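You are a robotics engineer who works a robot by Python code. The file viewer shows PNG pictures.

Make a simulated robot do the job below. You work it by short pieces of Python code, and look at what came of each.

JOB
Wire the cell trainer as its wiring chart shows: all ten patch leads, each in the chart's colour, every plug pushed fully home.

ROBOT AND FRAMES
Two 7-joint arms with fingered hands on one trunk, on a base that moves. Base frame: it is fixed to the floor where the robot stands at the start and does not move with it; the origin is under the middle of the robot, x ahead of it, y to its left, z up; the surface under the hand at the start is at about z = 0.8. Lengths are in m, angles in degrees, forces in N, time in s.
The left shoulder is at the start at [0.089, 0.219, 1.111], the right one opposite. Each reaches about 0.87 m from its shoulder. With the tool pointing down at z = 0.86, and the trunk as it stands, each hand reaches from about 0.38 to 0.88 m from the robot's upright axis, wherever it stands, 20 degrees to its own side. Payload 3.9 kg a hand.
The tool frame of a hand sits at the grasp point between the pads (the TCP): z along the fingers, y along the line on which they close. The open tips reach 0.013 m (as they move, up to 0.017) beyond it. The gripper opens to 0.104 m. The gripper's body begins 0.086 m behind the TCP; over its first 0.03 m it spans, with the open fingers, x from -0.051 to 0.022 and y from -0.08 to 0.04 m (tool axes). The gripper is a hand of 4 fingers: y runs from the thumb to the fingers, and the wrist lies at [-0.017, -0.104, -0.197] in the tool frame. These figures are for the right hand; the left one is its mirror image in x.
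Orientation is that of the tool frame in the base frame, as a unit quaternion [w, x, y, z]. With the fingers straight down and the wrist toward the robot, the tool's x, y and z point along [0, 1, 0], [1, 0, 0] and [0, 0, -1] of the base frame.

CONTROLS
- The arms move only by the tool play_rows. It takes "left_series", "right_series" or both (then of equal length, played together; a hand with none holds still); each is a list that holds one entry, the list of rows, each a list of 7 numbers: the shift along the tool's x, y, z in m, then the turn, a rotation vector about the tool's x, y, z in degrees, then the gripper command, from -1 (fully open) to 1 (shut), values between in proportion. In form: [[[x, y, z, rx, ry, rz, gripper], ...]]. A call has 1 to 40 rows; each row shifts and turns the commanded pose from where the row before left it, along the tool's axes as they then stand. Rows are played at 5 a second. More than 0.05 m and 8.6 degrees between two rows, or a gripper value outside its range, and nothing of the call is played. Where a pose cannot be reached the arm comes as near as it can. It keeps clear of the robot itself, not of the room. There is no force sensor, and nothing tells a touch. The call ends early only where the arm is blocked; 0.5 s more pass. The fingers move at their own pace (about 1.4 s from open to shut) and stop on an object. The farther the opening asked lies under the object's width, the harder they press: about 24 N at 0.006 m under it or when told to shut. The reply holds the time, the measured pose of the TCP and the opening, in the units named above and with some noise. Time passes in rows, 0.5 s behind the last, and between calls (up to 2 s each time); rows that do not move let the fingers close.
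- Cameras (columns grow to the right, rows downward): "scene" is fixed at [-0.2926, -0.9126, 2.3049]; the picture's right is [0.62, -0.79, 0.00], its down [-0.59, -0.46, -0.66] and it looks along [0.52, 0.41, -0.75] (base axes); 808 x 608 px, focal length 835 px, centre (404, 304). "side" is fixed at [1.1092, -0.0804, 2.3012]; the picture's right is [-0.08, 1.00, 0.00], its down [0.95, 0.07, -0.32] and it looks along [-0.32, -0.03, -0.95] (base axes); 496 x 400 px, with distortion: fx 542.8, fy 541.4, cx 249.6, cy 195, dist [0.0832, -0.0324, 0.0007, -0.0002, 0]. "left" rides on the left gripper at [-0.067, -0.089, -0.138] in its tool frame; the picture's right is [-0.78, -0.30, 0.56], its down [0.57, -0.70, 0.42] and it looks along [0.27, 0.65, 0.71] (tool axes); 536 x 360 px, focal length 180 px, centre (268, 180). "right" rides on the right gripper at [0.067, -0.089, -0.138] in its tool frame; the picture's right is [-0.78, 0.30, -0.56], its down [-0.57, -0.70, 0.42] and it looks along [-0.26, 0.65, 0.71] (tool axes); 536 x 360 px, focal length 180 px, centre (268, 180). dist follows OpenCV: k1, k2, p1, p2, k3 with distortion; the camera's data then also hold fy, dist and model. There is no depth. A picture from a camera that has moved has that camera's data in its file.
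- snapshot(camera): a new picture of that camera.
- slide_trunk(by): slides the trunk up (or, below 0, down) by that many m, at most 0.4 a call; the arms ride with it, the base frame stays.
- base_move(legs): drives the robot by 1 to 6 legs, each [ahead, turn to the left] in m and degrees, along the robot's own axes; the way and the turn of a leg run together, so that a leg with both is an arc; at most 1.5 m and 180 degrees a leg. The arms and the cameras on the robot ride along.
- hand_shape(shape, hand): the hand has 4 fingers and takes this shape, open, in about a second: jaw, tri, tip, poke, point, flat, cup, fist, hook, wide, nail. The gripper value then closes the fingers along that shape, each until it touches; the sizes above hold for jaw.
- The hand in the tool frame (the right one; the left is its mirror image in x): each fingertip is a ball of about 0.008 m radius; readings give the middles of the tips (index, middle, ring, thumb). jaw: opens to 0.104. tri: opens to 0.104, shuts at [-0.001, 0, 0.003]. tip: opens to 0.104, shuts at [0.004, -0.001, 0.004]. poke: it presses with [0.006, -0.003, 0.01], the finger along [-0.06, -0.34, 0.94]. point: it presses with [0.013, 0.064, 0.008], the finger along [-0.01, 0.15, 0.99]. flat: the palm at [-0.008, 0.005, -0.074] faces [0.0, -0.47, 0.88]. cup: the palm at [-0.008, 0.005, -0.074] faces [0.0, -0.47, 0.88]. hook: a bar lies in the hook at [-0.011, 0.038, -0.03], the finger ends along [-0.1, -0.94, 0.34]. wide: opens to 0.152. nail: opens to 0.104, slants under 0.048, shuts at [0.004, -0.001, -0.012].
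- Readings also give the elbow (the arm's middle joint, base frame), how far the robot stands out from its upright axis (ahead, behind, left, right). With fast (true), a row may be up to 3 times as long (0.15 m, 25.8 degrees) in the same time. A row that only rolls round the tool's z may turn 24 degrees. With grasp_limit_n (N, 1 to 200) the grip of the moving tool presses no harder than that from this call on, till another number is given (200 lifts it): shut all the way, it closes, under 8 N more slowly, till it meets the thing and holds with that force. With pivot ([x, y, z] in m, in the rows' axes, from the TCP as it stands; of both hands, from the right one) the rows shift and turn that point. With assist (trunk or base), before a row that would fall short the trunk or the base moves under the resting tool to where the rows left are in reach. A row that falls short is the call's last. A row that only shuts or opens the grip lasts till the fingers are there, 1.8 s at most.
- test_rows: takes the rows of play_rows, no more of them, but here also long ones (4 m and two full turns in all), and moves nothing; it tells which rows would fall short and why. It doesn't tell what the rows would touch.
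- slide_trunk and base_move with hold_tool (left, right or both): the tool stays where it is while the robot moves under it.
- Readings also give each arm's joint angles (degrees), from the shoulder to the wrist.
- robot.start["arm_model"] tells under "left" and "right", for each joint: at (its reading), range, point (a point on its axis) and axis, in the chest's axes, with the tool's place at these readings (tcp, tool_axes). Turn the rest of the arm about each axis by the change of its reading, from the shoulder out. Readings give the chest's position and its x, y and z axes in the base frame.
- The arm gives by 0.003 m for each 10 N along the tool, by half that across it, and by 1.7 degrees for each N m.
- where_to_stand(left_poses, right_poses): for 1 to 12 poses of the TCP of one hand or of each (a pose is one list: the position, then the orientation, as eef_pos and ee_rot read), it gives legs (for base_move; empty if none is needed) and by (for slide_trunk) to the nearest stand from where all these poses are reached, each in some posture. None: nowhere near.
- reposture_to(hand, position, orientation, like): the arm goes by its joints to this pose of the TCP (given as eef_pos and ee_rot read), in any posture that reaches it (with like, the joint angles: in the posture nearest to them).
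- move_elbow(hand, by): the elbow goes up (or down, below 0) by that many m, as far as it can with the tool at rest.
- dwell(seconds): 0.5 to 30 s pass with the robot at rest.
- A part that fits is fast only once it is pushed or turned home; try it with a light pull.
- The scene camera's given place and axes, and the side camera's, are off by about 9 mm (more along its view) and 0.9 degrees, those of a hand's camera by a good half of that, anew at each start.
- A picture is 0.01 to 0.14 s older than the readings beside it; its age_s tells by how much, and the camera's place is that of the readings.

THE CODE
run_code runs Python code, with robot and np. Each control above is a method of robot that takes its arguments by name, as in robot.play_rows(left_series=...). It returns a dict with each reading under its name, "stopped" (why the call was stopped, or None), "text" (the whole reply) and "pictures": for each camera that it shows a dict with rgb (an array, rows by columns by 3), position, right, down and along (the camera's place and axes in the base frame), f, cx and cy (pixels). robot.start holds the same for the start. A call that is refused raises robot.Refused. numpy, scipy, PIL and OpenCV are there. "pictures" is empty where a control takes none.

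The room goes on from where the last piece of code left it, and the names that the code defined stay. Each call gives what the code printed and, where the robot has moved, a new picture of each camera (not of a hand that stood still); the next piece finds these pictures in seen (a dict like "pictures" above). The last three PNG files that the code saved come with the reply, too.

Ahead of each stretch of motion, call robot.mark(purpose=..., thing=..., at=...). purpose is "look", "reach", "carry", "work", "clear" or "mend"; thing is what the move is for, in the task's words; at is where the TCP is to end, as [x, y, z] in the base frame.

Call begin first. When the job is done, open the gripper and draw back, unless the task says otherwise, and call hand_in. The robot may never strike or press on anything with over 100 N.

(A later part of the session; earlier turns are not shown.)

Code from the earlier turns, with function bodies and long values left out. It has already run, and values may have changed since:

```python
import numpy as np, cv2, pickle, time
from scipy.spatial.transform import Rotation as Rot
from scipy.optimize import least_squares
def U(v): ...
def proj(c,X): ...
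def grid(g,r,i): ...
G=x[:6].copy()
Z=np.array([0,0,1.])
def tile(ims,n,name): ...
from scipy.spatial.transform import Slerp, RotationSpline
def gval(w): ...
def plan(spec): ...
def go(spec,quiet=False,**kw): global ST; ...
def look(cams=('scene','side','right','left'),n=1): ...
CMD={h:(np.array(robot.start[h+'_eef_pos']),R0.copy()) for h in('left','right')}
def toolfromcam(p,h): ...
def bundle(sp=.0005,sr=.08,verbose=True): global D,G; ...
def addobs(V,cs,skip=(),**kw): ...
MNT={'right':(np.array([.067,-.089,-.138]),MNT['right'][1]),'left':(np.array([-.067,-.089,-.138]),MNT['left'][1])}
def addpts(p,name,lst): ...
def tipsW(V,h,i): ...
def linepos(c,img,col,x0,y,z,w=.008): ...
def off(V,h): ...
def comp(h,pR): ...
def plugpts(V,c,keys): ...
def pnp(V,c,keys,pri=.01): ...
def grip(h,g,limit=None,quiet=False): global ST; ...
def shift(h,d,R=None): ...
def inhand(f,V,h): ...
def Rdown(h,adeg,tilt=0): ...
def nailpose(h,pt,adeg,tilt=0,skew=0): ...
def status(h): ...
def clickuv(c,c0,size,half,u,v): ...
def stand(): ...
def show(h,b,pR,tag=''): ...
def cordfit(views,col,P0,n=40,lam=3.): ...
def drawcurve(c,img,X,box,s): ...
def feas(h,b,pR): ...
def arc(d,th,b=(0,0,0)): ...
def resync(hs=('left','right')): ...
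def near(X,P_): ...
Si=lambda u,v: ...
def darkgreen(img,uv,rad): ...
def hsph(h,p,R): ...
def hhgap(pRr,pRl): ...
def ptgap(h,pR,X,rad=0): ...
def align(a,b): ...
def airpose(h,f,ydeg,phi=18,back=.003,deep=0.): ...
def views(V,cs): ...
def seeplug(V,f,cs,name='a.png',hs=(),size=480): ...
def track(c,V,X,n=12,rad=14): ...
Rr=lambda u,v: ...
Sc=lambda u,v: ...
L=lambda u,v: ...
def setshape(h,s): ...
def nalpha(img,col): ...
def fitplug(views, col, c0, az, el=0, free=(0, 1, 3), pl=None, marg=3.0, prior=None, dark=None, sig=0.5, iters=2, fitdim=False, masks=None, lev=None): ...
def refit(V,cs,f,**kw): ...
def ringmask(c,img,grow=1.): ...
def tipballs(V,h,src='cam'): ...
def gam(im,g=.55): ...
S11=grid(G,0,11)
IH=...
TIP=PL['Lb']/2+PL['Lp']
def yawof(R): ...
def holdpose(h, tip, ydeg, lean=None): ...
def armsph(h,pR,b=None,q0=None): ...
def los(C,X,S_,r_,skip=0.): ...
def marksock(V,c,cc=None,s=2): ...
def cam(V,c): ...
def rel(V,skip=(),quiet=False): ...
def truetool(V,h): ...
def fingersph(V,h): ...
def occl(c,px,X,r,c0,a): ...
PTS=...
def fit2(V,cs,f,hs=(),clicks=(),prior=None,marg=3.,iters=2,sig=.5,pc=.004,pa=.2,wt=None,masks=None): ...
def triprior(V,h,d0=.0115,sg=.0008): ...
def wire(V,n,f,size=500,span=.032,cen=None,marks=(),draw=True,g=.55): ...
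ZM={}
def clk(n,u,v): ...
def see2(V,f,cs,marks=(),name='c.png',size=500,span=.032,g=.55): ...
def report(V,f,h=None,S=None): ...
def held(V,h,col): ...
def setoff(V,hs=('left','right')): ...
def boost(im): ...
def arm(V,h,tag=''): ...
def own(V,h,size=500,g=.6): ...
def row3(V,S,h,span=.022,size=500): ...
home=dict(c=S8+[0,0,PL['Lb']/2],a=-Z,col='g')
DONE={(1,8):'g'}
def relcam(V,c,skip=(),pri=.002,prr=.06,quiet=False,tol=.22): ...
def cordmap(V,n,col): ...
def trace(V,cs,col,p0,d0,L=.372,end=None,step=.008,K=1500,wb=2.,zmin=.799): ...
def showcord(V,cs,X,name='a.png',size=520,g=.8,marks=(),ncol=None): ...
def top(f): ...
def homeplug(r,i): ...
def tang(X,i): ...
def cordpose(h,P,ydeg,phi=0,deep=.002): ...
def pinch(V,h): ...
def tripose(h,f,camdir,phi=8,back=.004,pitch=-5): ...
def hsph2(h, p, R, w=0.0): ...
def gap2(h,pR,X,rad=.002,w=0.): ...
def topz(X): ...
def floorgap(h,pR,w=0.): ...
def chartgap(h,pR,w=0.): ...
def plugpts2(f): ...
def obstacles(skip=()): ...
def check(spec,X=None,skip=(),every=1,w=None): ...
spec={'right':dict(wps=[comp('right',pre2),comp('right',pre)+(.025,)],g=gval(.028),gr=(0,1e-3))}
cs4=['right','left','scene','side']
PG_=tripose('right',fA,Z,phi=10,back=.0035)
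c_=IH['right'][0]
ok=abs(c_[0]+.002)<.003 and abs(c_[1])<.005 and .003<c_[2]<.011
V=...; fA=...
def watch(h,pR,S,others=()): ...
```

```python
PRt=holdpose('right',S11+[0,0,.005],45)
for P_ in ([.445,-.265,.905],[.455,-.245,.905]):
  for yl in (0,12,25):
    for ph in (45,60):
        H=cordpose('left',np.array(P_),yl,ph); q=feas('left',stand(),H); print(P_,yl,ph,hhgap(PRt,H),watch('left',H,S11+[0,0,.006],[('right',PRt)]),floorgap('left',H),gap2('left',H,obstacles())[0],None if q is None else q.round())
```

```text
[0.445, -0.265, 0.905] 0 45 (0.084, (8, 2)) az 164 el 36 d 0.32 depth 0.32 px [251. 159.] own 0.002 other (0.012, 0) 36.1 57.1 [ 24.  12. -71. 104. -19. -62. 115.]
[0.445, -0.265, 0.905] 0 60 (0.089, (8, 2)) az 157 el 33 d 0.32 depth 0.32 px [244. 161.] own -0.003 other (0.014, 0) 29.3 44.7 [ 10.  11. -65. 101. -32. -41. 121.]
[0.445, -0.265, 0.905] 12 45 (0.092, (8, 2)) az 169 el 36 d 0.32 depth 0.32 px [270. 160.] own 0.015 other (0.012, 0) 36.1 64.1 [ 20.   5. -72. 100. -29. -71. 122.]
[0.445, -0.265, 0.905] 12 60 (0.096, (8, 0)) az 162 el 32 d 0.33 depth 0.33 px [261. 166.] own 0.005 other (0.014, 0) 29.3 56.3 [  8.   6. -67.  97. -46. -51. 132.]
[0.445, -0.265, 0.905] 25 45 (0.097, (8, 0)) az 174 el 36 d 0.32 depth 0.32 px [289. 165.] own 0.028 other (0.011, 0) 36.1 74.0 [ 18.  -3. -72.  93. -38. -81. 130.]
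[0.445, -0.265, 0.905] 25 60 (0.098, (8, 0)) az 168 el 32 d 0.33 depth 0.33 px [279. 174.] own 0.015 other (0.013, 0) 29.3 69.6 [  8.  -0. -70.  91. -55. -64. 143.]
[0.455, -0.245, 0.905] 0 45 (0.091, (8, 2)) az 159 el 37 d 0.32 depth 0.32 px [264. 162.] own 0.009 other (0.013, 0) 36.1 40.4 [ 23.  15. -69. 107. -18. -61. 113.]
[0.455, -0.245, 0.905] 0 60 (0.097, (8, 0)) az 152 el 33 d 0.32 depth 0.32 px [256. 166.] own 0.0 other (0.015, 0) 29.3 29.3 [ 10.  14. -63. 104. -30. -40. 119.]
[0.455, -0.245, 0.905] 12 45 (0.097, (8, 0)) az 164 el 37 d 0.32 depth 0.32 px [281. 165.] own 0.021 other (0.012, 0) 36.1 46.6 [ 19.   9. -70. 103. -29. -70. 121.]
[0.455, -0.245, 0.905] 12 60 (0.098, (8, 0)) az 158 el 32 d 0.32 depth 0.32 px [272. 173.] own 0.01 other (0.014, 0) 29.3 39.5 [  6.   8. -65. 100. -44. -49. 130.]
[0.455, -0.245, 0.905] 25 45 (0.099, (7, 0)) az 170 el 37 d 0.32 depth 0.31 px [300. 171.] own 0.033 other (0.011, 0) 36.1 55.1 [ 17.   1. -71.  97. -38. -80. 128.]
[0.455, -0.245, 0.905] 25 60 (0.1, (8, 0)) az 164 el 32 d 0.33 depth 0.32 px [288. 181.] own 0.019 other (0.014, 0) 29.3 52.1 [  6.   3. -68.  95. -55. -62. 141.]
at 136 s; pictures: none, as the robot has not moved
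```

```python
setoff(V)
PRt=holdpose('right',S11+[0,0,.006],58); H=cordpose('left',np.array([.452,-.25,.905]),5,45)
spec={'right':dict(wps=[(np.array([.56,-.26,.905]),Slerp([0,1],Rot.from_matrix([CMD['right'][1],PRt[1]]))(.45).as_matrix()),comp('right',PRt)],v=.03),
      'left':dict(wps=[(np.array([.515,-.195,1.02]),Slerp([0,1],Rot.from_matrix([CMD['left'][1],H[1]]))(.3).as_matrix(),.007),(np.array([.47,-.225,.955]),H[1],.016),H+(.016,)])}
check(spec,every=2)
pp=plan(spec)
for k in range(0,len(pp['left'][0]),2):
    pl_=pp['left'][0][k][0]; pr,Rr=pp['right'][0][k]; tp=pr+Rr@(IH['right'][0]-IH['right'][1]*.0216); print(k,np.linalg.norm(pl_-top(home)).round(3),np.linalg.norm(pl_-tp).round(3),end='; ')
```

```text
0 hh   86 | r [ 0.525 -0.229  0.892] floor 20.5 chart 197 plugs 51.0 | l [ 0.528 -0.191  1.049] floor 171.5 chart 268 plugs 139.5
 2 hh   84 | r [ 0.536 -0.24   0.898] floor 28.1 chart 186 plugs 65.5 | l [ 0.525 -0.192  1.039] floor 163.4 chart 268 plugs 130.8
 4 hh   84 | r [ 0.549 -0.251  0.903] floor 34.5 chart 172 plugs 82.0 | l [ 0.517 -0.194  1.024] floor 149.9 chart 267 plugs 115.7
 6 hh   80 | r [ 0.561 -0.261  0.905] floor 37.4 chart 158 plugs 96.1 | l [ 0.504 -0.2    1.004] floor 132.6 chart 269 plugs 96.0
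 8 hh   76 | r [ 0.572 -0.269  0.904] floor 37.6 chart 145 plugs 106.3 | l [ 0.484 -0.214  0.977] floor 106.0 chart 273 plugs 72.0
10 hh   82 | r [ 0.583 -0.277  0.902] floor 35.8 chart 133 plugs 116.1 | l [ 0.467 -0.228  0.949] floor 78.5 chart 273 plugs 54.1
12 hh   97 | r [ 0.593 -0.283  0.896] floor 31.2 chart 123 plugs 124.7 | l [ 0.456 -0.242  0.922] floor 50.6 chart 267 plugs 44.4
14 hh  103 | r [ 0.598 -0.286  0.893] floor 28.0 chart 118 plugs 126.4 | l [ 0.452 -0.249  0.907] floor 36.1 chart 263 plugs 43.2
15 rows: every row is in reach
0 0.165 0.155; 2 0.155 0.143; 4 0.141 0.131; 6 0.124 0.123; 8 0.108 0.123; 10 0.103 0.132; 12 0.106 0.145; 14 0.111 0.152;
at 136 s; pictures: scene, side
```

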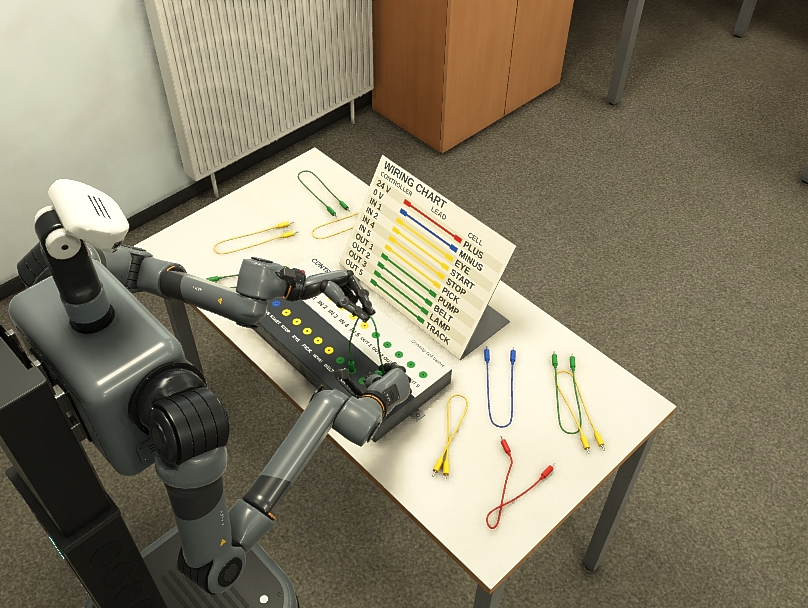

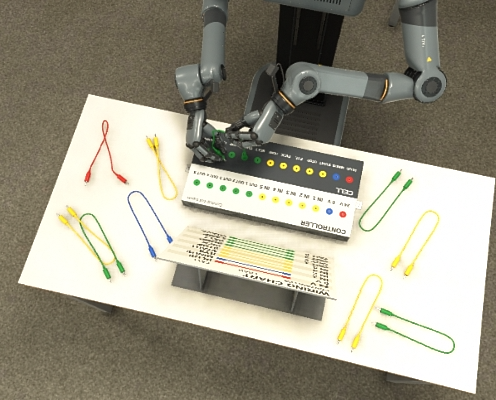

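```python
H=cordpose('left',np.array([.464,-.256,.91]),7,42); print(watch('left',H,S11+[0,0,.006],[('right',PRt)]),hhgap(PRt,H))
spec['left']['wps'][-1]=H+(.016,); spec['left']['wps'][1]=(np.array([.478,-.228,.958]),H[1],.016)
robot.mark(purpose='carry',thing='green plug over OUT 5',at=[float(x) for x in PRt[0]])
go(spec)
V=rel(look(n=4),skip=[(0,11)]); arm(V,'right')
fR=fit2(V,['right','left'],held(V,'right','g'),hs=['right'],prior=triprior(V,'right',.012,.0015),pa=.15); report(V,fR,'right',S11)
see2(V,fR,cs4,[S11],span=.028,g=.8,size=380)
```

```text
az 166 el 39 d 0.31 depth 0.31 px [270. 167.] own 0.011 other (0.013, 0) (0.09, (9, 2))
15 rows
right pos [ 0.5969 -0.2859  0.8903] err mm [-1.1  0.2 -2.6] deg [-0.17 -0.26 -0.04] w 0.0038 q [30.0, 45.5, -23.4, 89.7, 84.7, -71.3, -42.0] el [ 0.21 -0.43  1.07]
   tips [[0.0072, 0.0043, 0.0032], [-0.0114, 0.0075, 0.003], [-0.0301, -0.0053, -0.0646], [-0.0004, -0.0129, 0.0023]]
left pos [ 0.4636 -0.2541  0.912 ] err mm [-0.2  1.3 -0.2] deg [0.1  0.22 0.03] w 0.0 q [32.9, 13.9, -75.5, 104.2, -15.7, -72.1, 124.6] el [0.31 0.21 0.99]
   tips [[-0.0071, 0.0067, 0.0052], [0.011, 0.002, 0.0038], [0.0305, -0.005, -0.0637], [-0.0005, -0.0079, 0.0045]]
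clock 140.3 chest [0.0365, 0.0022, 1.2268] base [0.0385, 0.0021, -8.2]
left n 5 dt [-0.74 -0.69  0.33] dr [ 0.01 -0.    0.  ] sd [0.38 0.34 0.38] max px 0.1
right n 12 dt [-0.47 -0.08  0.16] dr [-0.14  0.01 -0.06] sd [0.25 0.19 0.39] max px 0.21
 right true [ 0.597  -0.2864  0.8917] minus cmd mm [-0.98 -0.28 -1.14] deg [-0.2  -0.29  0.01] tips [[7.2, 4.3, 3.2], [-11.4, 7.5, 3.0], [-0.4, -12.9, 2.3]]
c [ 0.597  -0.2853  0.8947] lean(deg x,y) [1.8 8.9] sd [0.98 0.6  0.54] rms 0.24
   tip-socket mm [-0.81  5.8  14.87]
   in hand c [ 0.9  1.2 -2.8] a [-0.033  0.058  0.998] tips along [6.  6.6 4.3] dist [ 7.1 13.5 14.4]
at 140 s; pictures: scene, right, left, side, c.png
```

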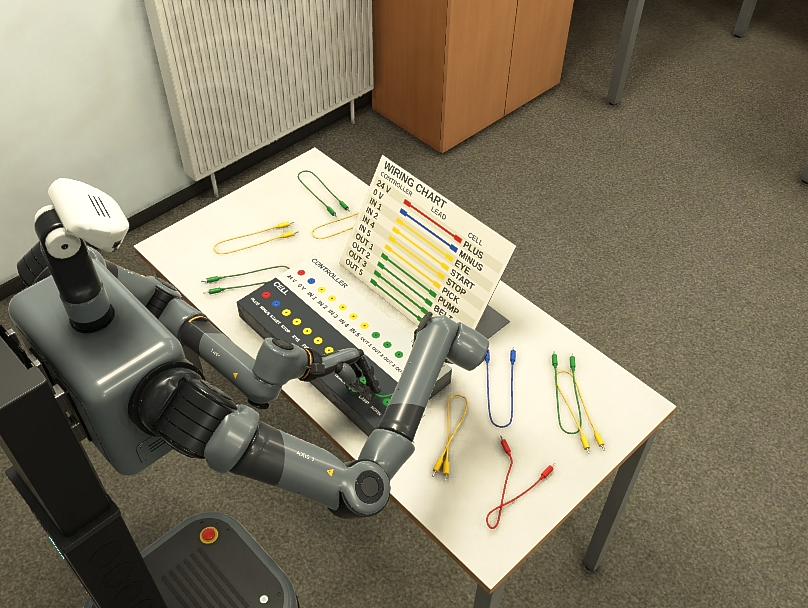

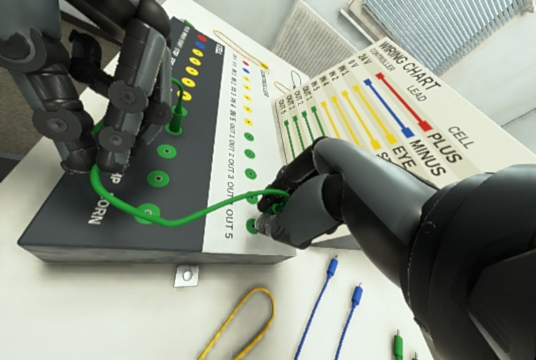

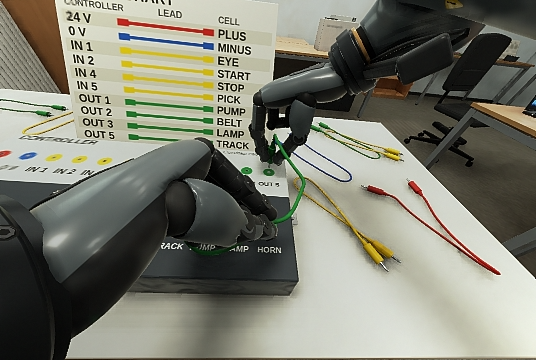

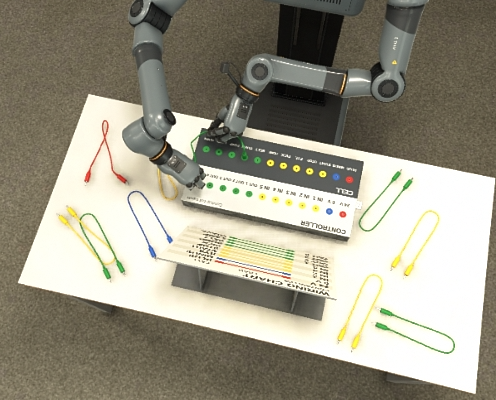

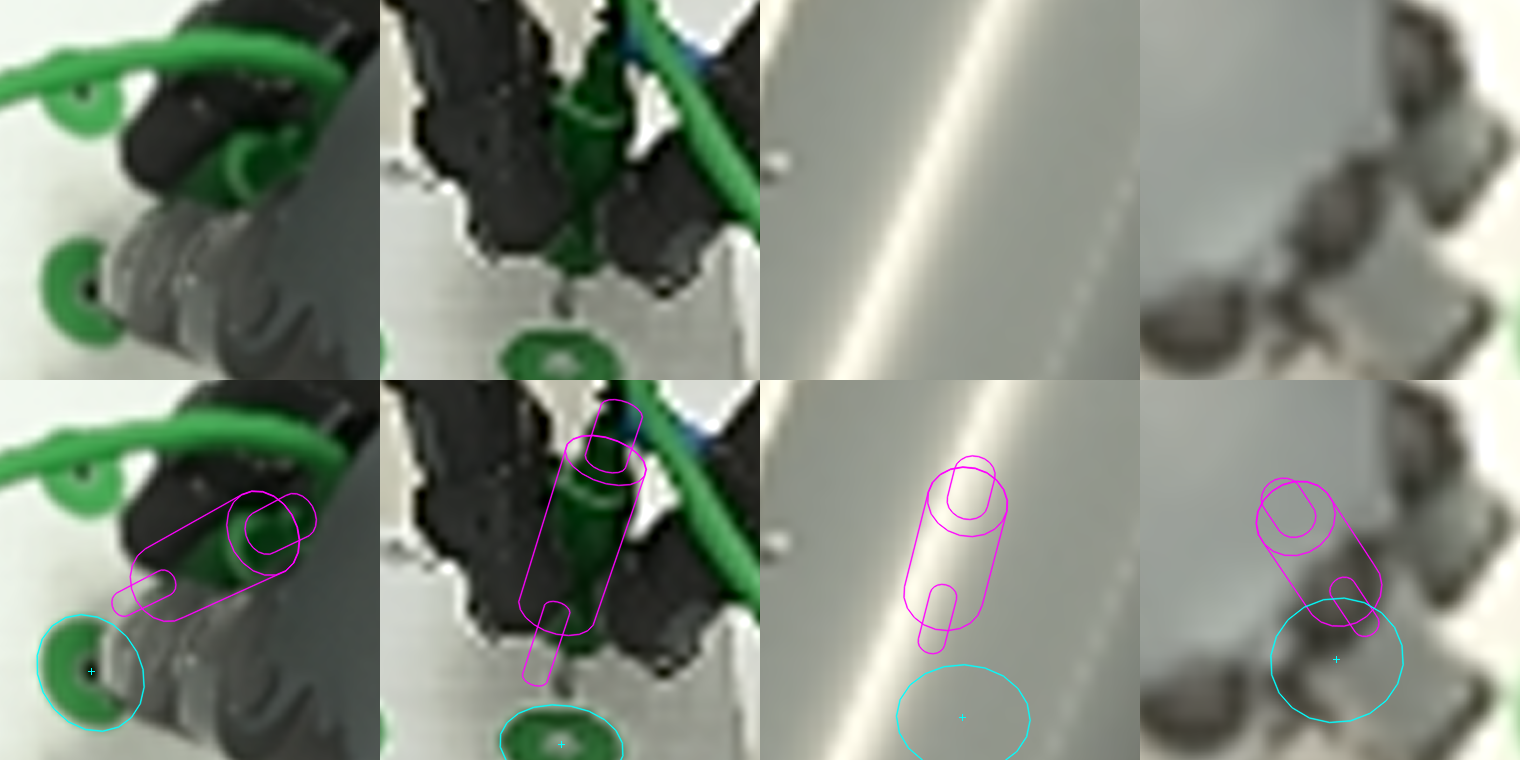

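```python
def grid_(im,step=50):
    im=im.copy()
    for k in range(0,im.shape[0],step):
        cv2.line(im,(0,k),(6,k),(255,255,0),1); cv2.line(im,(k,0),(k,6),(255,255,0),1)
    return im
def big(V,cs,S,span=.03,size=750,dz=.022,g=.5,name='a.png'):
    tile([boost(wire(V,n,None,size,span,cen=S+[0,0,dz],draw=False,g=g)) for n in cs],len(cs),name)
V=rel(look(n=8),skip=[(0,11)],quiet=True)
big(V,['right','left'],S11,span=.034,dz=.027)
```

```text
at 140 s; pictures: a.png
```

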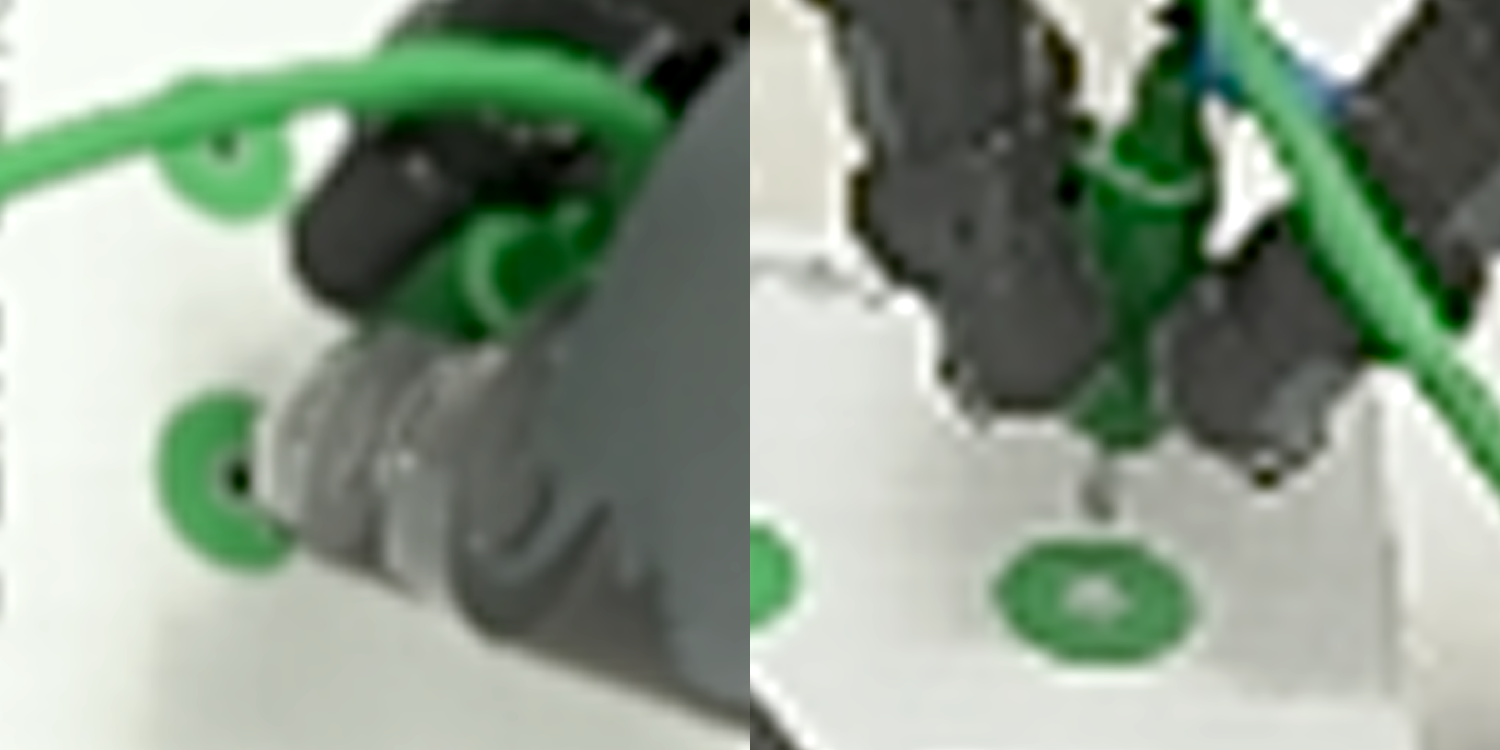

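```python
def fitc(V,f,clicks,h=None,d0=.012,sg=.0012,pc=.006,pa=.15):
    c0=np.array(f['c']); a=U(f['a']); e1=U(np.cross(a,[.3,.9,.1])); e2=np.cross(a,e1); pr=triprior(V,h,d0,sg) if h else None
    def un(v): return c0+v[:3]*.001,U(a+.05*(v[3]*e1+v[4]*e2))
    def res(v):
        cc,aa=un(v); o=[(proj(cam(V,n),PTS[k](cc,aa))-uv)/s for n,k,uv,s in clicks]+[(cc-c0)/pc,(aa-a)/pa]
        return np.concatenate(o+([pr(cc,aa)] if pr else []))
    s=least_squares(res,np.zeros(5)); cc,aa=un(s.x); C=np.linalg.inv(s.jac.T@s.jac); J=np.c_[np.eye(3)*.001,.05*TIP*e1,.05*TIP*e2]
    print('  click residuals',[(n,k,(proj(cam(V,n),PTS[k](cc,aa))-uv).round(1).tolist()) for n,k,uv,_ in clicks])
    return dict(c=cc,a=aa,col=f['col'],tip=cc+aa*TIP,sd=np.sqrt(np.diag(J@C@J.T)),rms=float(np.sqrt(np.mean(s.fun**2))))
def CK(*L): return [(n,k,clk(n,u%750 if u>=750 else u,v),s) for n,k,u,v,s in L]
cl=CK(('right','rear',522,270,.5),('right','top',585,228,.8),('left','rear',1146,166,.4),('left','front',1120,410,.6),('left','tip',1099,508,.4))
IH['right']=(np.array([-.0018,-.0015,.0052]),U([-.09,-.09,.99]))
fR=fitc(V,held(V,'right','g'),cl,'right'); report(V,fR,'right',S11); see2(V,fR,['right','left'],[S11],span=.03,g=.5)
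```

```text
click residuals [('right', 'rear', [-0.1, 0.1]), ('right', 'top', [-1.0, 0.2]), ('left', 'rear', [0.3, -0.5]), ('left', 'front', [-0.1, -0.4]), ('left', 'tip', [0.2, 0.4])]
c [ 0.5999 -0.287   0.8891] lean(deg x,y) [1.  0.1] sd [1.05 0.65 0.66] rms 0.75
   tip-socket mm [ 1.79 -0.08  8.96]
   in hand c [-3.   0.8  2.4] a [-0.104 -0.08   0.991] tips along [-0.6  0.9  0.7] dist [10.8 10.7 13.9]
at 140 s; pictures: c.png
```

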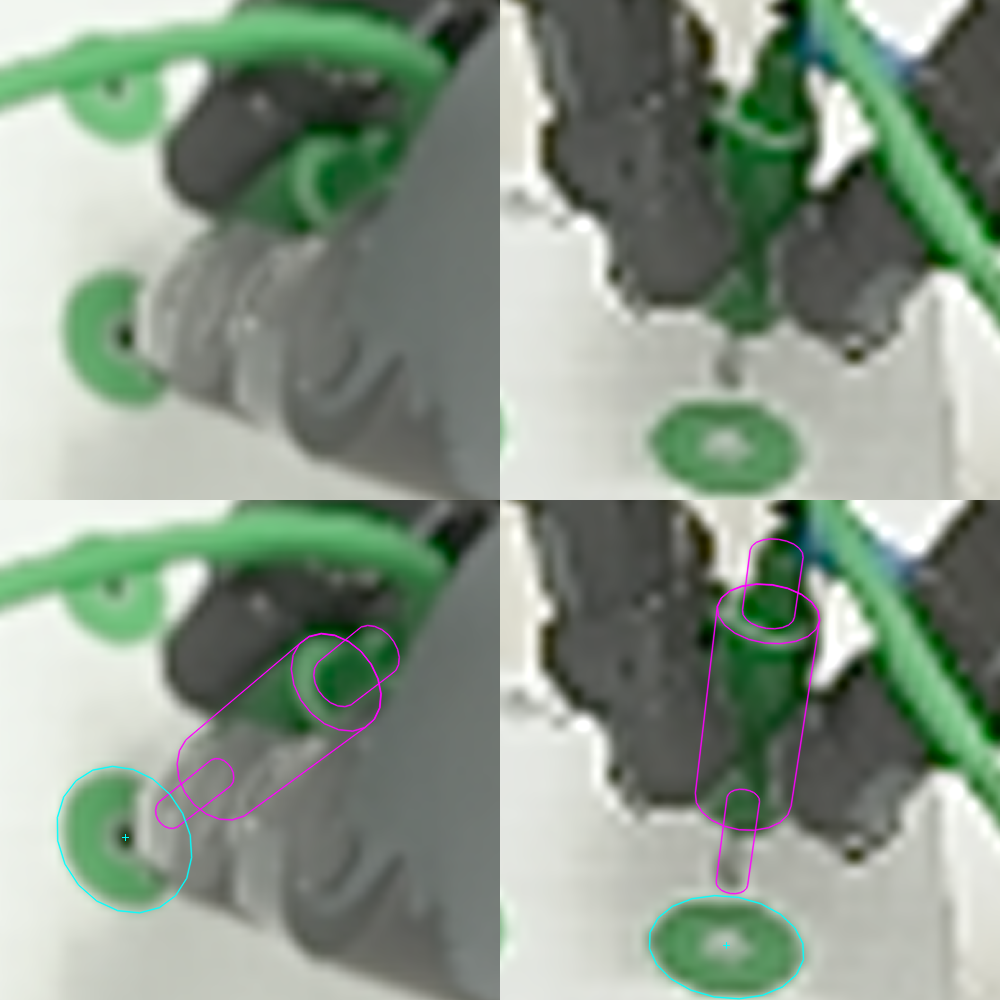

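```python
q0=arm(V,'right'); d=S11-fR['tip']; Va=V
robot.mark(purpose='work',thing='green plug into OUT 5',at=[float(x) for x in q0+d-[0,0,.0135]])
go({'right':dict(wps=[shift('right',[d[0],d[1],-.005]),shift('right',[d[0],d[1],d[2]-.004])],v=.0025,ramp=1)})
V=rel(look(n=6),skip=[(0,11)]); q1=arm(V,'right'); print((q1-q0)*1e3)
see2(V,held(V,'right','g'),['right','left'],[S11],span=.026,g=.5)
```

```text
right true [ 0.597  -0.2864  0.8917] minus cmd mm [-0.97 -0.27 -1.13] deg [-0.2  -0.29  0.01] tips [[7.2, 4.3, 3.2], [-11.4, 7.5, 3.0], [-0.4, -12.9, 2.3]]
6 rows
right pos [ 0.5971 -0.2868  0.8783] err mm [ 0.9 -0.7 -1.6] deg [-0.22 -0.01 -0.02] w 0.0038 q [29.7, 44.8, -23.8, 88.3, 84.6, -70.7, -43.3] el [ 0.21 -0.43  1.06]
   tips [[0.0072, 0.0043, 0.0032], [-0.0112, 0.007, 0.0043], [-0.0301, -0.0053, -0.0646], [-0.0003, -0.0119, 0.0022]]
clock 142.0 chest [0.0366, 0.0034, 1.2265] base [0.0385, 0.0021, -8.2]
left n 5 dt [-0.85 -0.67  0.29] dr [ 0.01 -0.   -0.  ] sd [0.38 0.34 0.38] max px 0.1
right n 11 dt [-0.91 -1.11 -0.51] dr [-0.04 -0.01  0.01] sd [0.22 0.19 0.35] max px 0.14
 right true [ 0.5962 -0.2875  0.8799] minus cmd mm [ 0.03 -1.47  0.  ] deg [-0.13 -0.12 -0.06] tips [[7.2, 4.3, 3.2], [-11.2, 7.0, 4.3], [-0.3, -11.9, 2.2]]
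[ -0.7855  -1.1201 -11.8304]
at 142 s; pictures: scene, right, side, c.png
```

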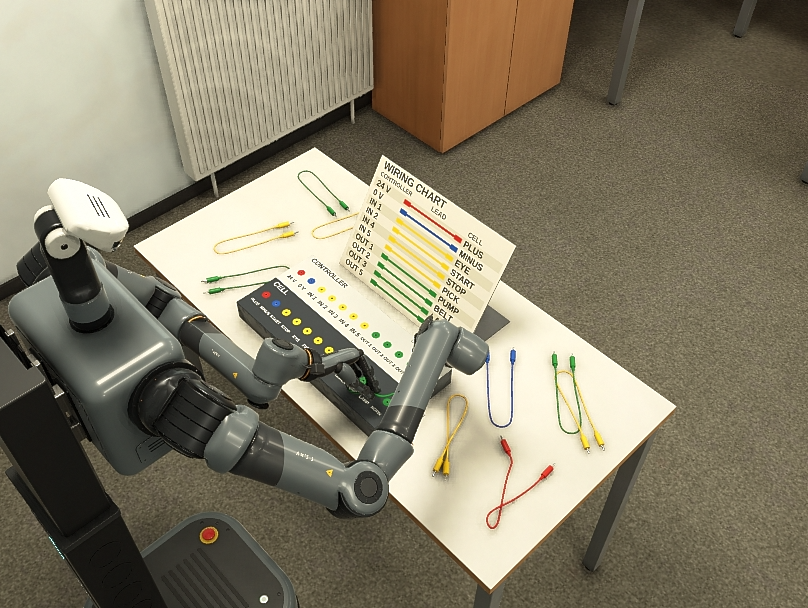

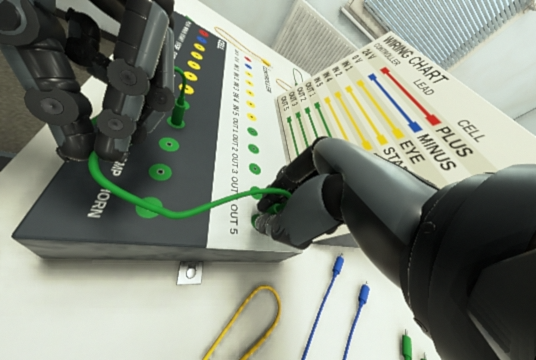

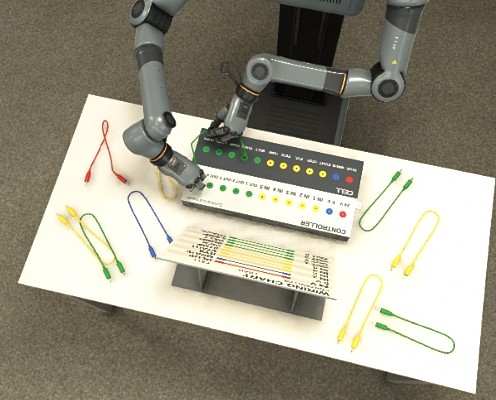

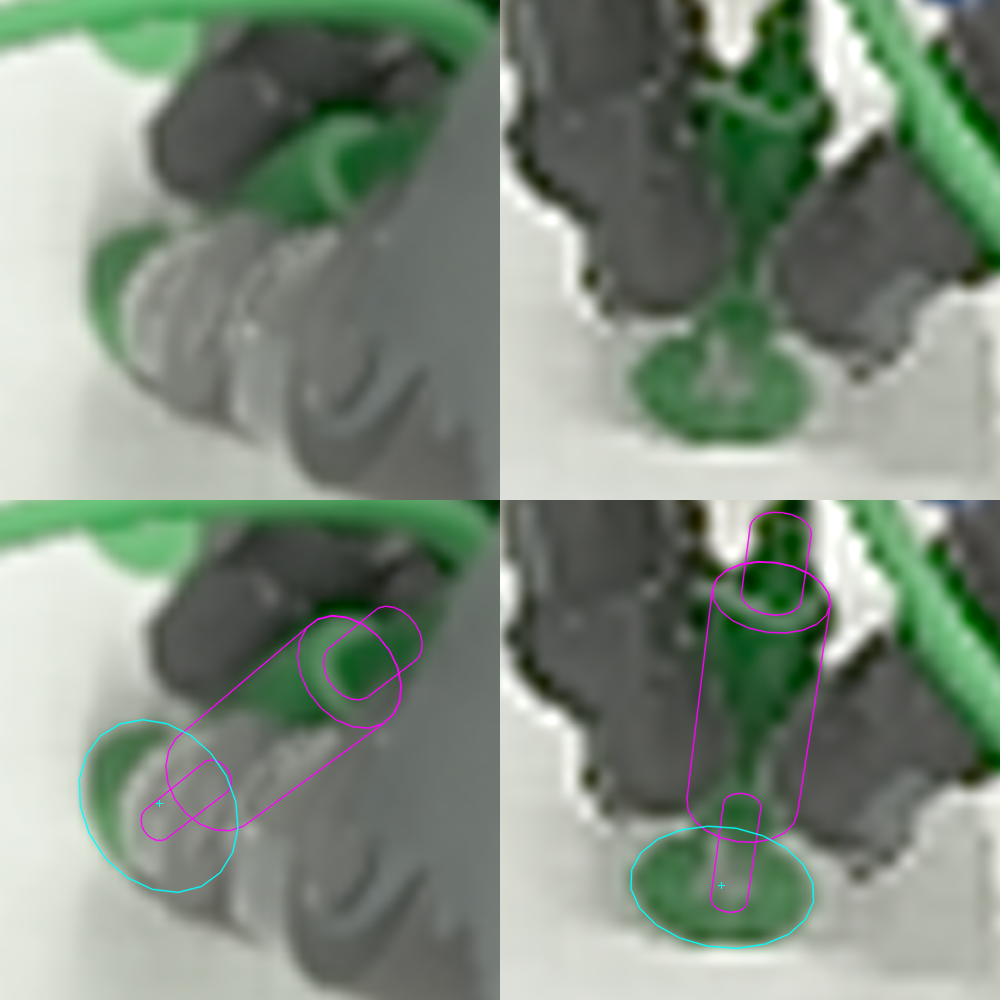

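```python
V=rel(look(n=10),skip=[(0,11)],quiet=True)
big(V,['right','left'],S11,span=.027,dz=.02,g=.6)
tile([own(Va,'right',500,.5),own(V,'right',500,.5)],2,'b.png')
for n in('right','left'): print(n,proj(cam(V,n),S11)*ZM[n][0,0]+ZM[n][:,2])
```

```text
right [243.5514 477.721 ]
left [347.5834 583.3422]
at 142 s; pictures: a.png, b.png
```

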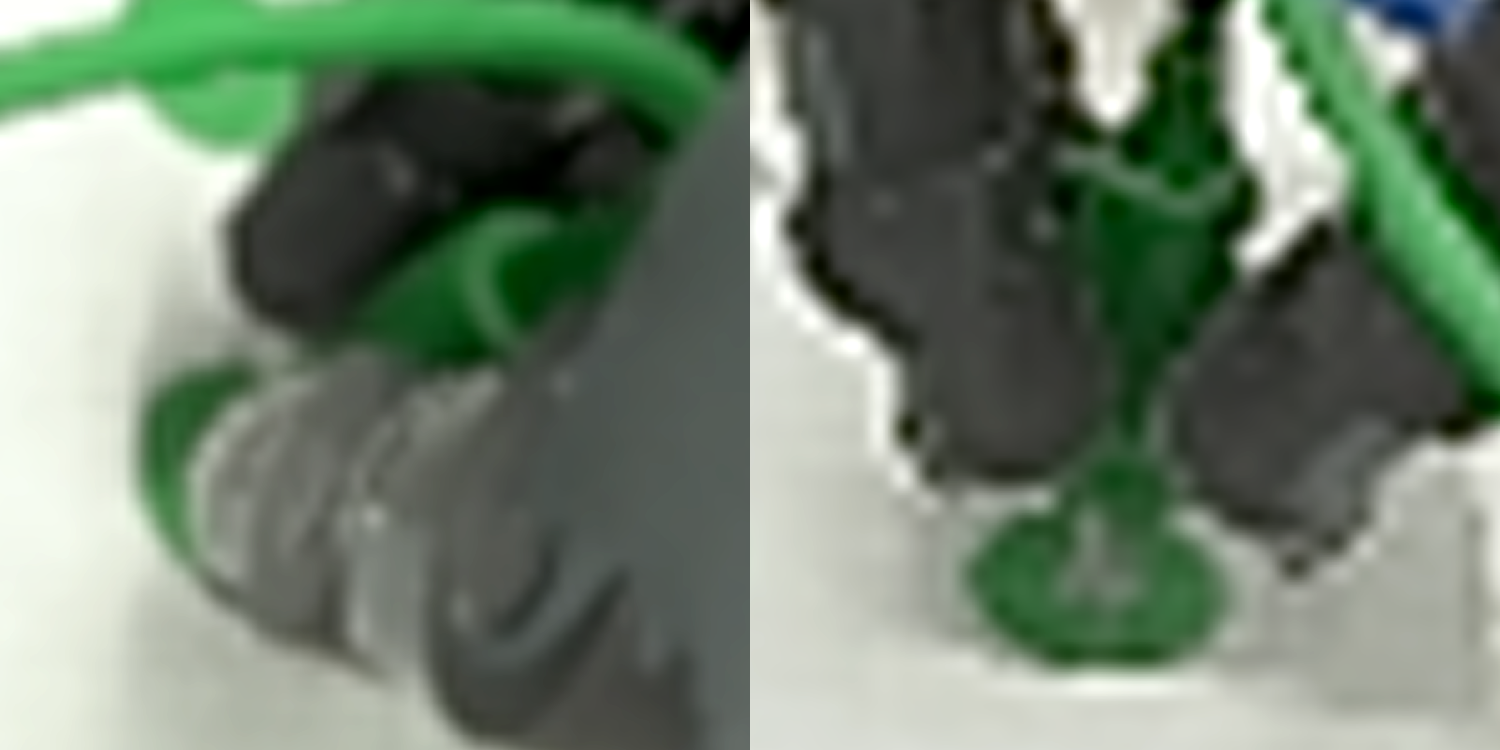

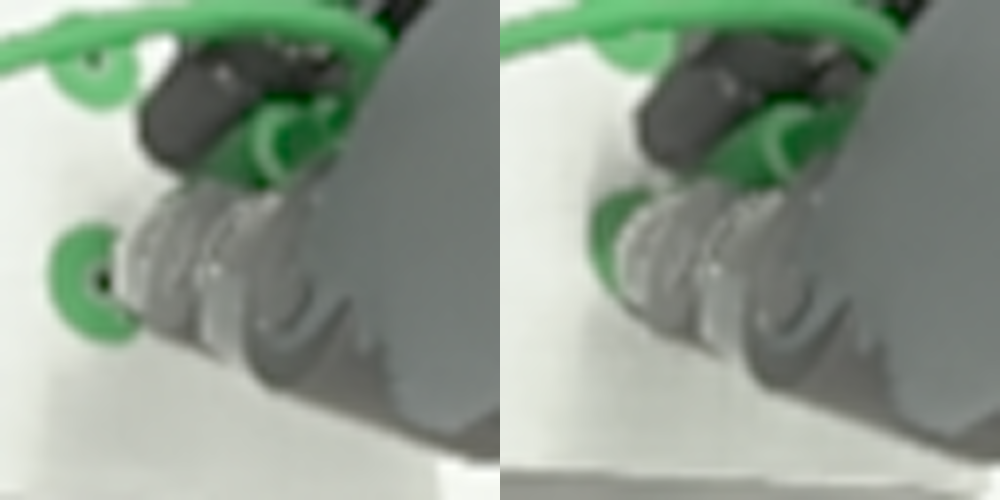

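```python
go({'right':dict(wps=[shift('right',[-.0005,.0009,-.016])],v=.0035,ramp=1)})
V=rel(look(n=8),skip=[(0,11)]); q2=arm(V,'right'); print((q2-q1)*1e3); Va=V
hm=homeplug(0,11); see2(V,hm,['right','left'],[S11],span=.024,g=.5,size=600)
```

```text
5 rows
right pos [ 0.5952 -0.2858  0.8689] err mm [-0.5 -0.6  5. ] deg [-0.09 -0.41 -0.05] w 0.0029 q [29.3, 44.0, -24.3, 87.1, 84.2, -69.7, -44.6] el [ 0.21 -0.43  1.06]
   tips [[0.0072, 0.0043, 0.0032], [-0.0115, 0.0064, 0.0027], [-0.0301, -0.0053, -0.0646], [0.0011, -0.0117, 0.0017]]
clock 143.5 chest [0.0356, 0.0026, 1.2274] base [0.0385, 0.0021, -8.2]
left n 5 dt [-0.96  0.31 -0.7 ] dr [ 0.05 -0.   -0.05] sd [0.46 0.43 0.45] max px 0.13
right n 10 dt [-0.39 -1.31  0.24] dr [-0.01  0.   -0.05] sd [0.23 0.21 0.31] max px 0.16
 right true [ 0.5957 -0.2868  0.8696] minus cmd mm [ 0.05 -1.64  5.66] deg [-0.16 -0.48 -0.01] tips [[7.2, 4.3, 3.2], [-11.5, 6.4, 2.7], [1.1, -11.7, 1.7]]
[ -0.4787   0.7271 -10.346 ]
at 143 s; pictures: scene, right, side, c.png
```

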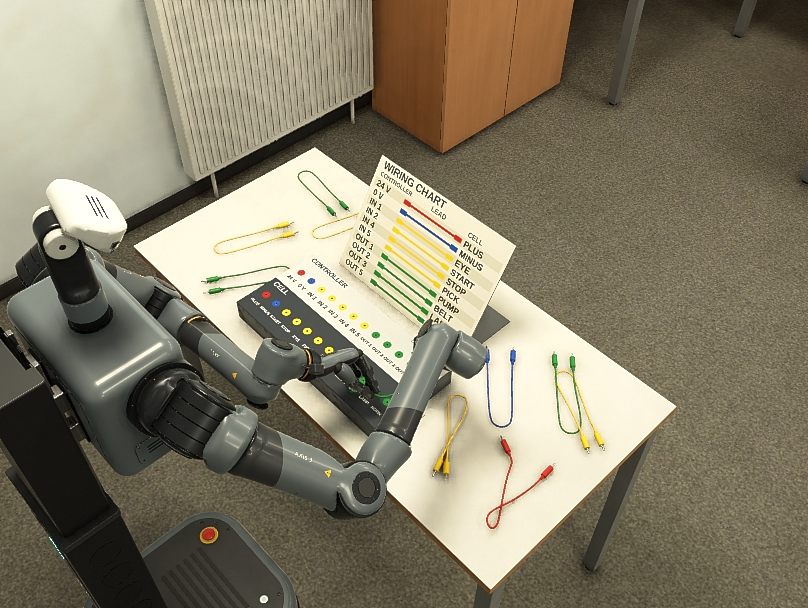

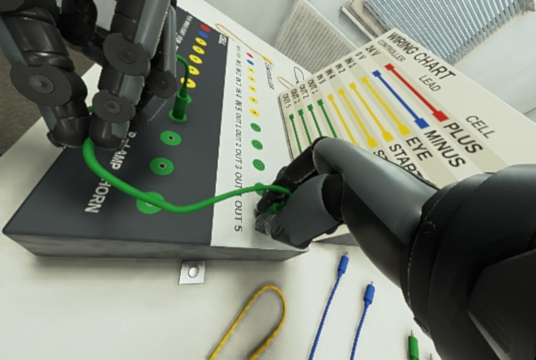

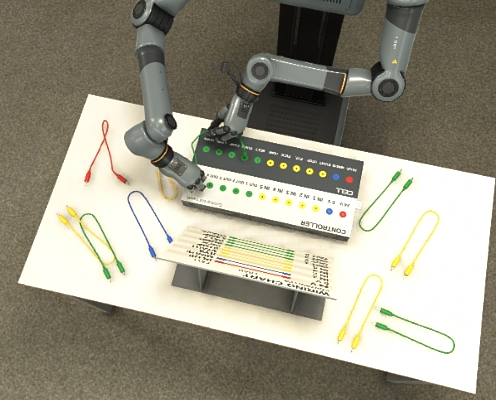

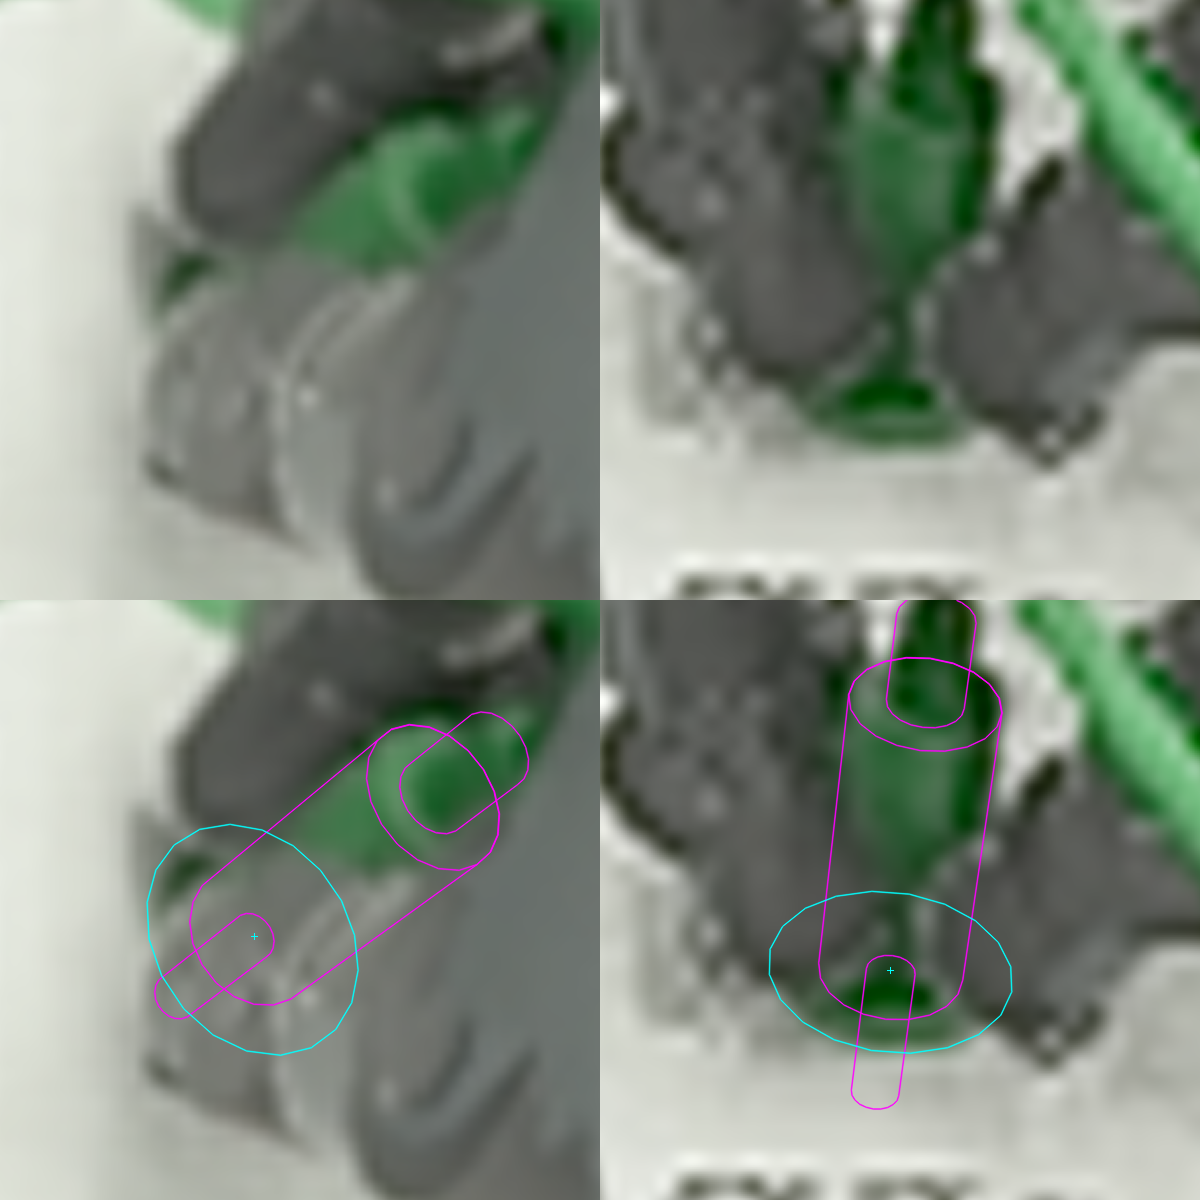

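```python
robot.mark(purpose='work',thing='light pull on the green plug in OUT 5',at=[float(x) for x in q2+[0,0,.002]])
go({'right':dict(wps=[shift('right',[0,0,q2[2]-CMD['right'][0][2]+.0028])],v=.004,ramp=1)})
V=rel(look(n=8),skip=[(0,11)]); q3=arm(V,'right'); print((q3-q2)*1e3)
tile([boost(wire(X_,n,hm,500,.016,cen=S11+[0,0,.024],g=.6,draw=True)) for X_ in(Va,V) for n in ('right','left')],2,'a.png')
```

```text
3 rows
right pos [ 0.596  -0.2863  0.8702] err mm [ 0.3 -1.1 -2.2] deg [-0.08  0.06  0.12] w 0.0028 q [29.3, 44.2, -24.2, 87.5, 84.2, -70.1, -44.1] el [ 0.21 -0.43  1.06]
   tips [[0.0072, 0.0043, 0.0032], [-0.0114, 0.0068, 0.0038], [-0.0301, -0.0053, -0.0646], [-0.0001, -0.0119, 0.0025]]
clock 144.2 chest [0.0372, 0.0019, 1.2273] base [0.0385, 0.0021, -8.2]
left n 5 dt [-0.62 -0.78 -0.25] dr [-0.01  0.    0.02] sd [0.38 0.35 0.39] max px 0.09
right n 10 dt [-0.08 -1.59  0.29] dr [-0.08  0.01 -0.09] sd [0.24 0.22 0.4 ] max px 0.16
 right true [ 0.5956 -0.2866  0.8703] minus cmd mm [-0.06 -1.5  -2.01] deg [-0.1  -0.01  0.1 ] tips [[7.2, 4.3, 3.2], [-11.4, 6.8, 3.8], [-0.1, -11.9, 2.5]]
[-0.1118  0.1485  0.7873]
at 144 s; pictures: scene, side, a.png
```

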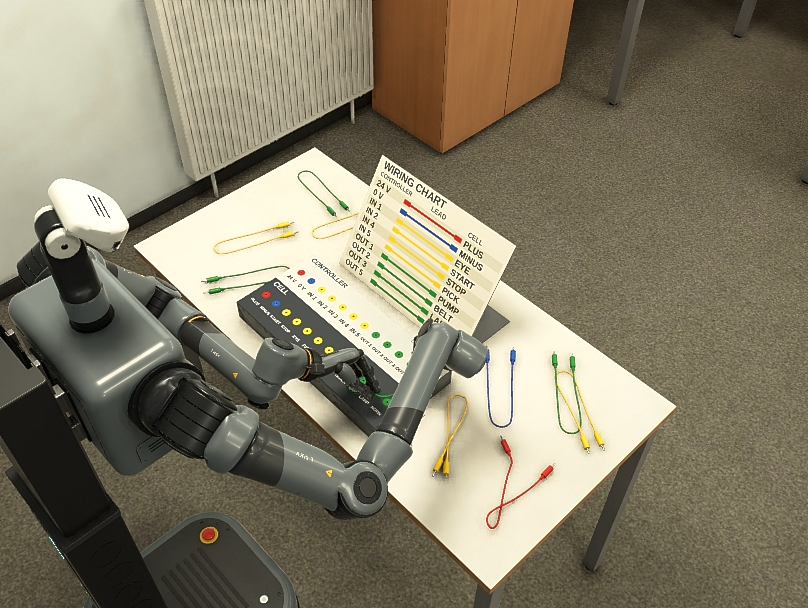

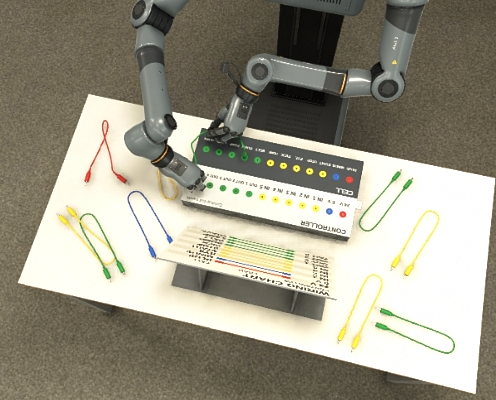

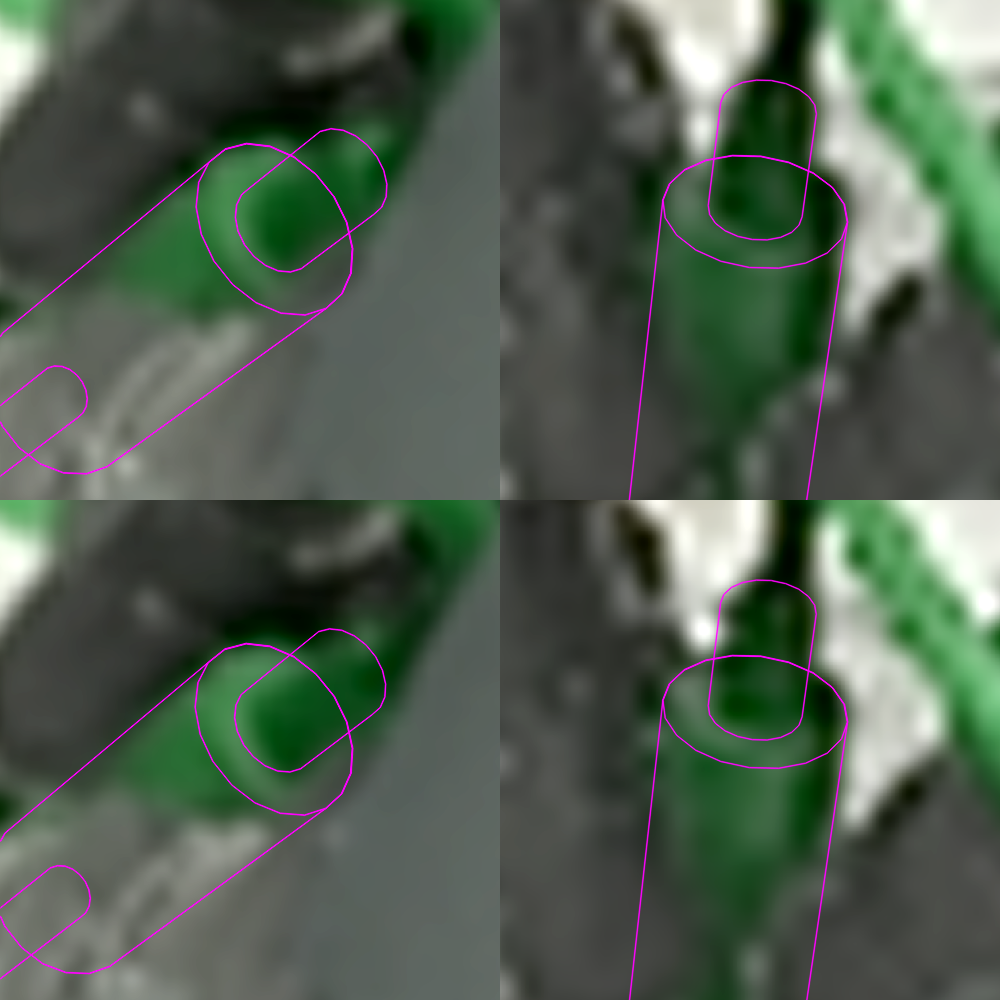

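```python
robot.mark(purpose='clear',thing='green plug in OUT 5',at=[float(x) for x in q3+[0,0,.003]])
go({'right':dict(wps=[shift('right',[0,0,.002])],g=gval(.026),gr=(0,1e-3),n=2)})
DONE[(0,11)]='g'
V=rel(look(n=8))
def seat(V,k,cs,hs=(),quiet=False):
    hm=homeplug(*k); S=grid(G,*k)
    f=fit2(V,cs,hm,hs=hs,prior=lambda c,a:np.r_[(c-hm['c'])[:2]/.0003,a[:2]/.004],pc=.01,pa=1)
    if not quiet: print(k,cs,'height over seat mm %.2f'%((f['c']-hm['c'])[2]*1e3),'xy',((f['c']-hm['c'])[:2]*1e3).round(2),'rms %.2f'%f['rms'])
    return f
for c in (['left'],['right']): seat(V,(0,11),c,['right'])
seat(V,(1,8),['right'],['left'])
tile([boost(wire(V,n,homeplug(*k),500,.026,cen=grid(G,*k)+[0,0,.018],g=.6,draw=d)) for d in(False,True) for n,k in (('right',(0,11)),('left',(0,11)),('right',(1,8)))],3,'a.png')
```

```text
2 rows
right pos [ 0.5963 -0.2858  0.8741] err mm [ 0.6 -0.6 -0.3] deg [-0.11 -0.05  0.09] w 0.0128 q [29.3, 44.4, -24.0, 88.0, 84.2, -70.2, -43.8] el [ 0.21 -0.43  1.06]
   tips [[0.0075, 0.0088, 0.0029], [-0.0112, 0.0104, 0.004], [-0.0297, -0.0051, -0.0647], [0.0009, -0.0168, 0.0015]]
clock 145.1 chest [0.0372, 0.0019, 1.2275] base [0.0385, 0.0021, -8.2]
left n 5 dt [-0.69 -0.88 -0.01] dr [-0.02  0.    0.01] sd [0.38 0.35 0.39] max px 0.08
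right n 11 dt [ 0.53 -0.97 -0.31] dr [-0.    0.01 -0.06] sd [0.22 0.19 0.3 ] max px 0.28
(0, 11) ['left'] height over seat mm 0.30 xy [-0.04 -0.09] rms 0.19
(0, 11) ['right'] height over seat mm 7.45 xy [ 0.14 -0.28] rms 0.14
(1, 8) ['right'] height over seat mm 6.08 xy [ 0.05 -0.04] rms 0.06
at 145 s; pictures: scene, right, side, a.png
```

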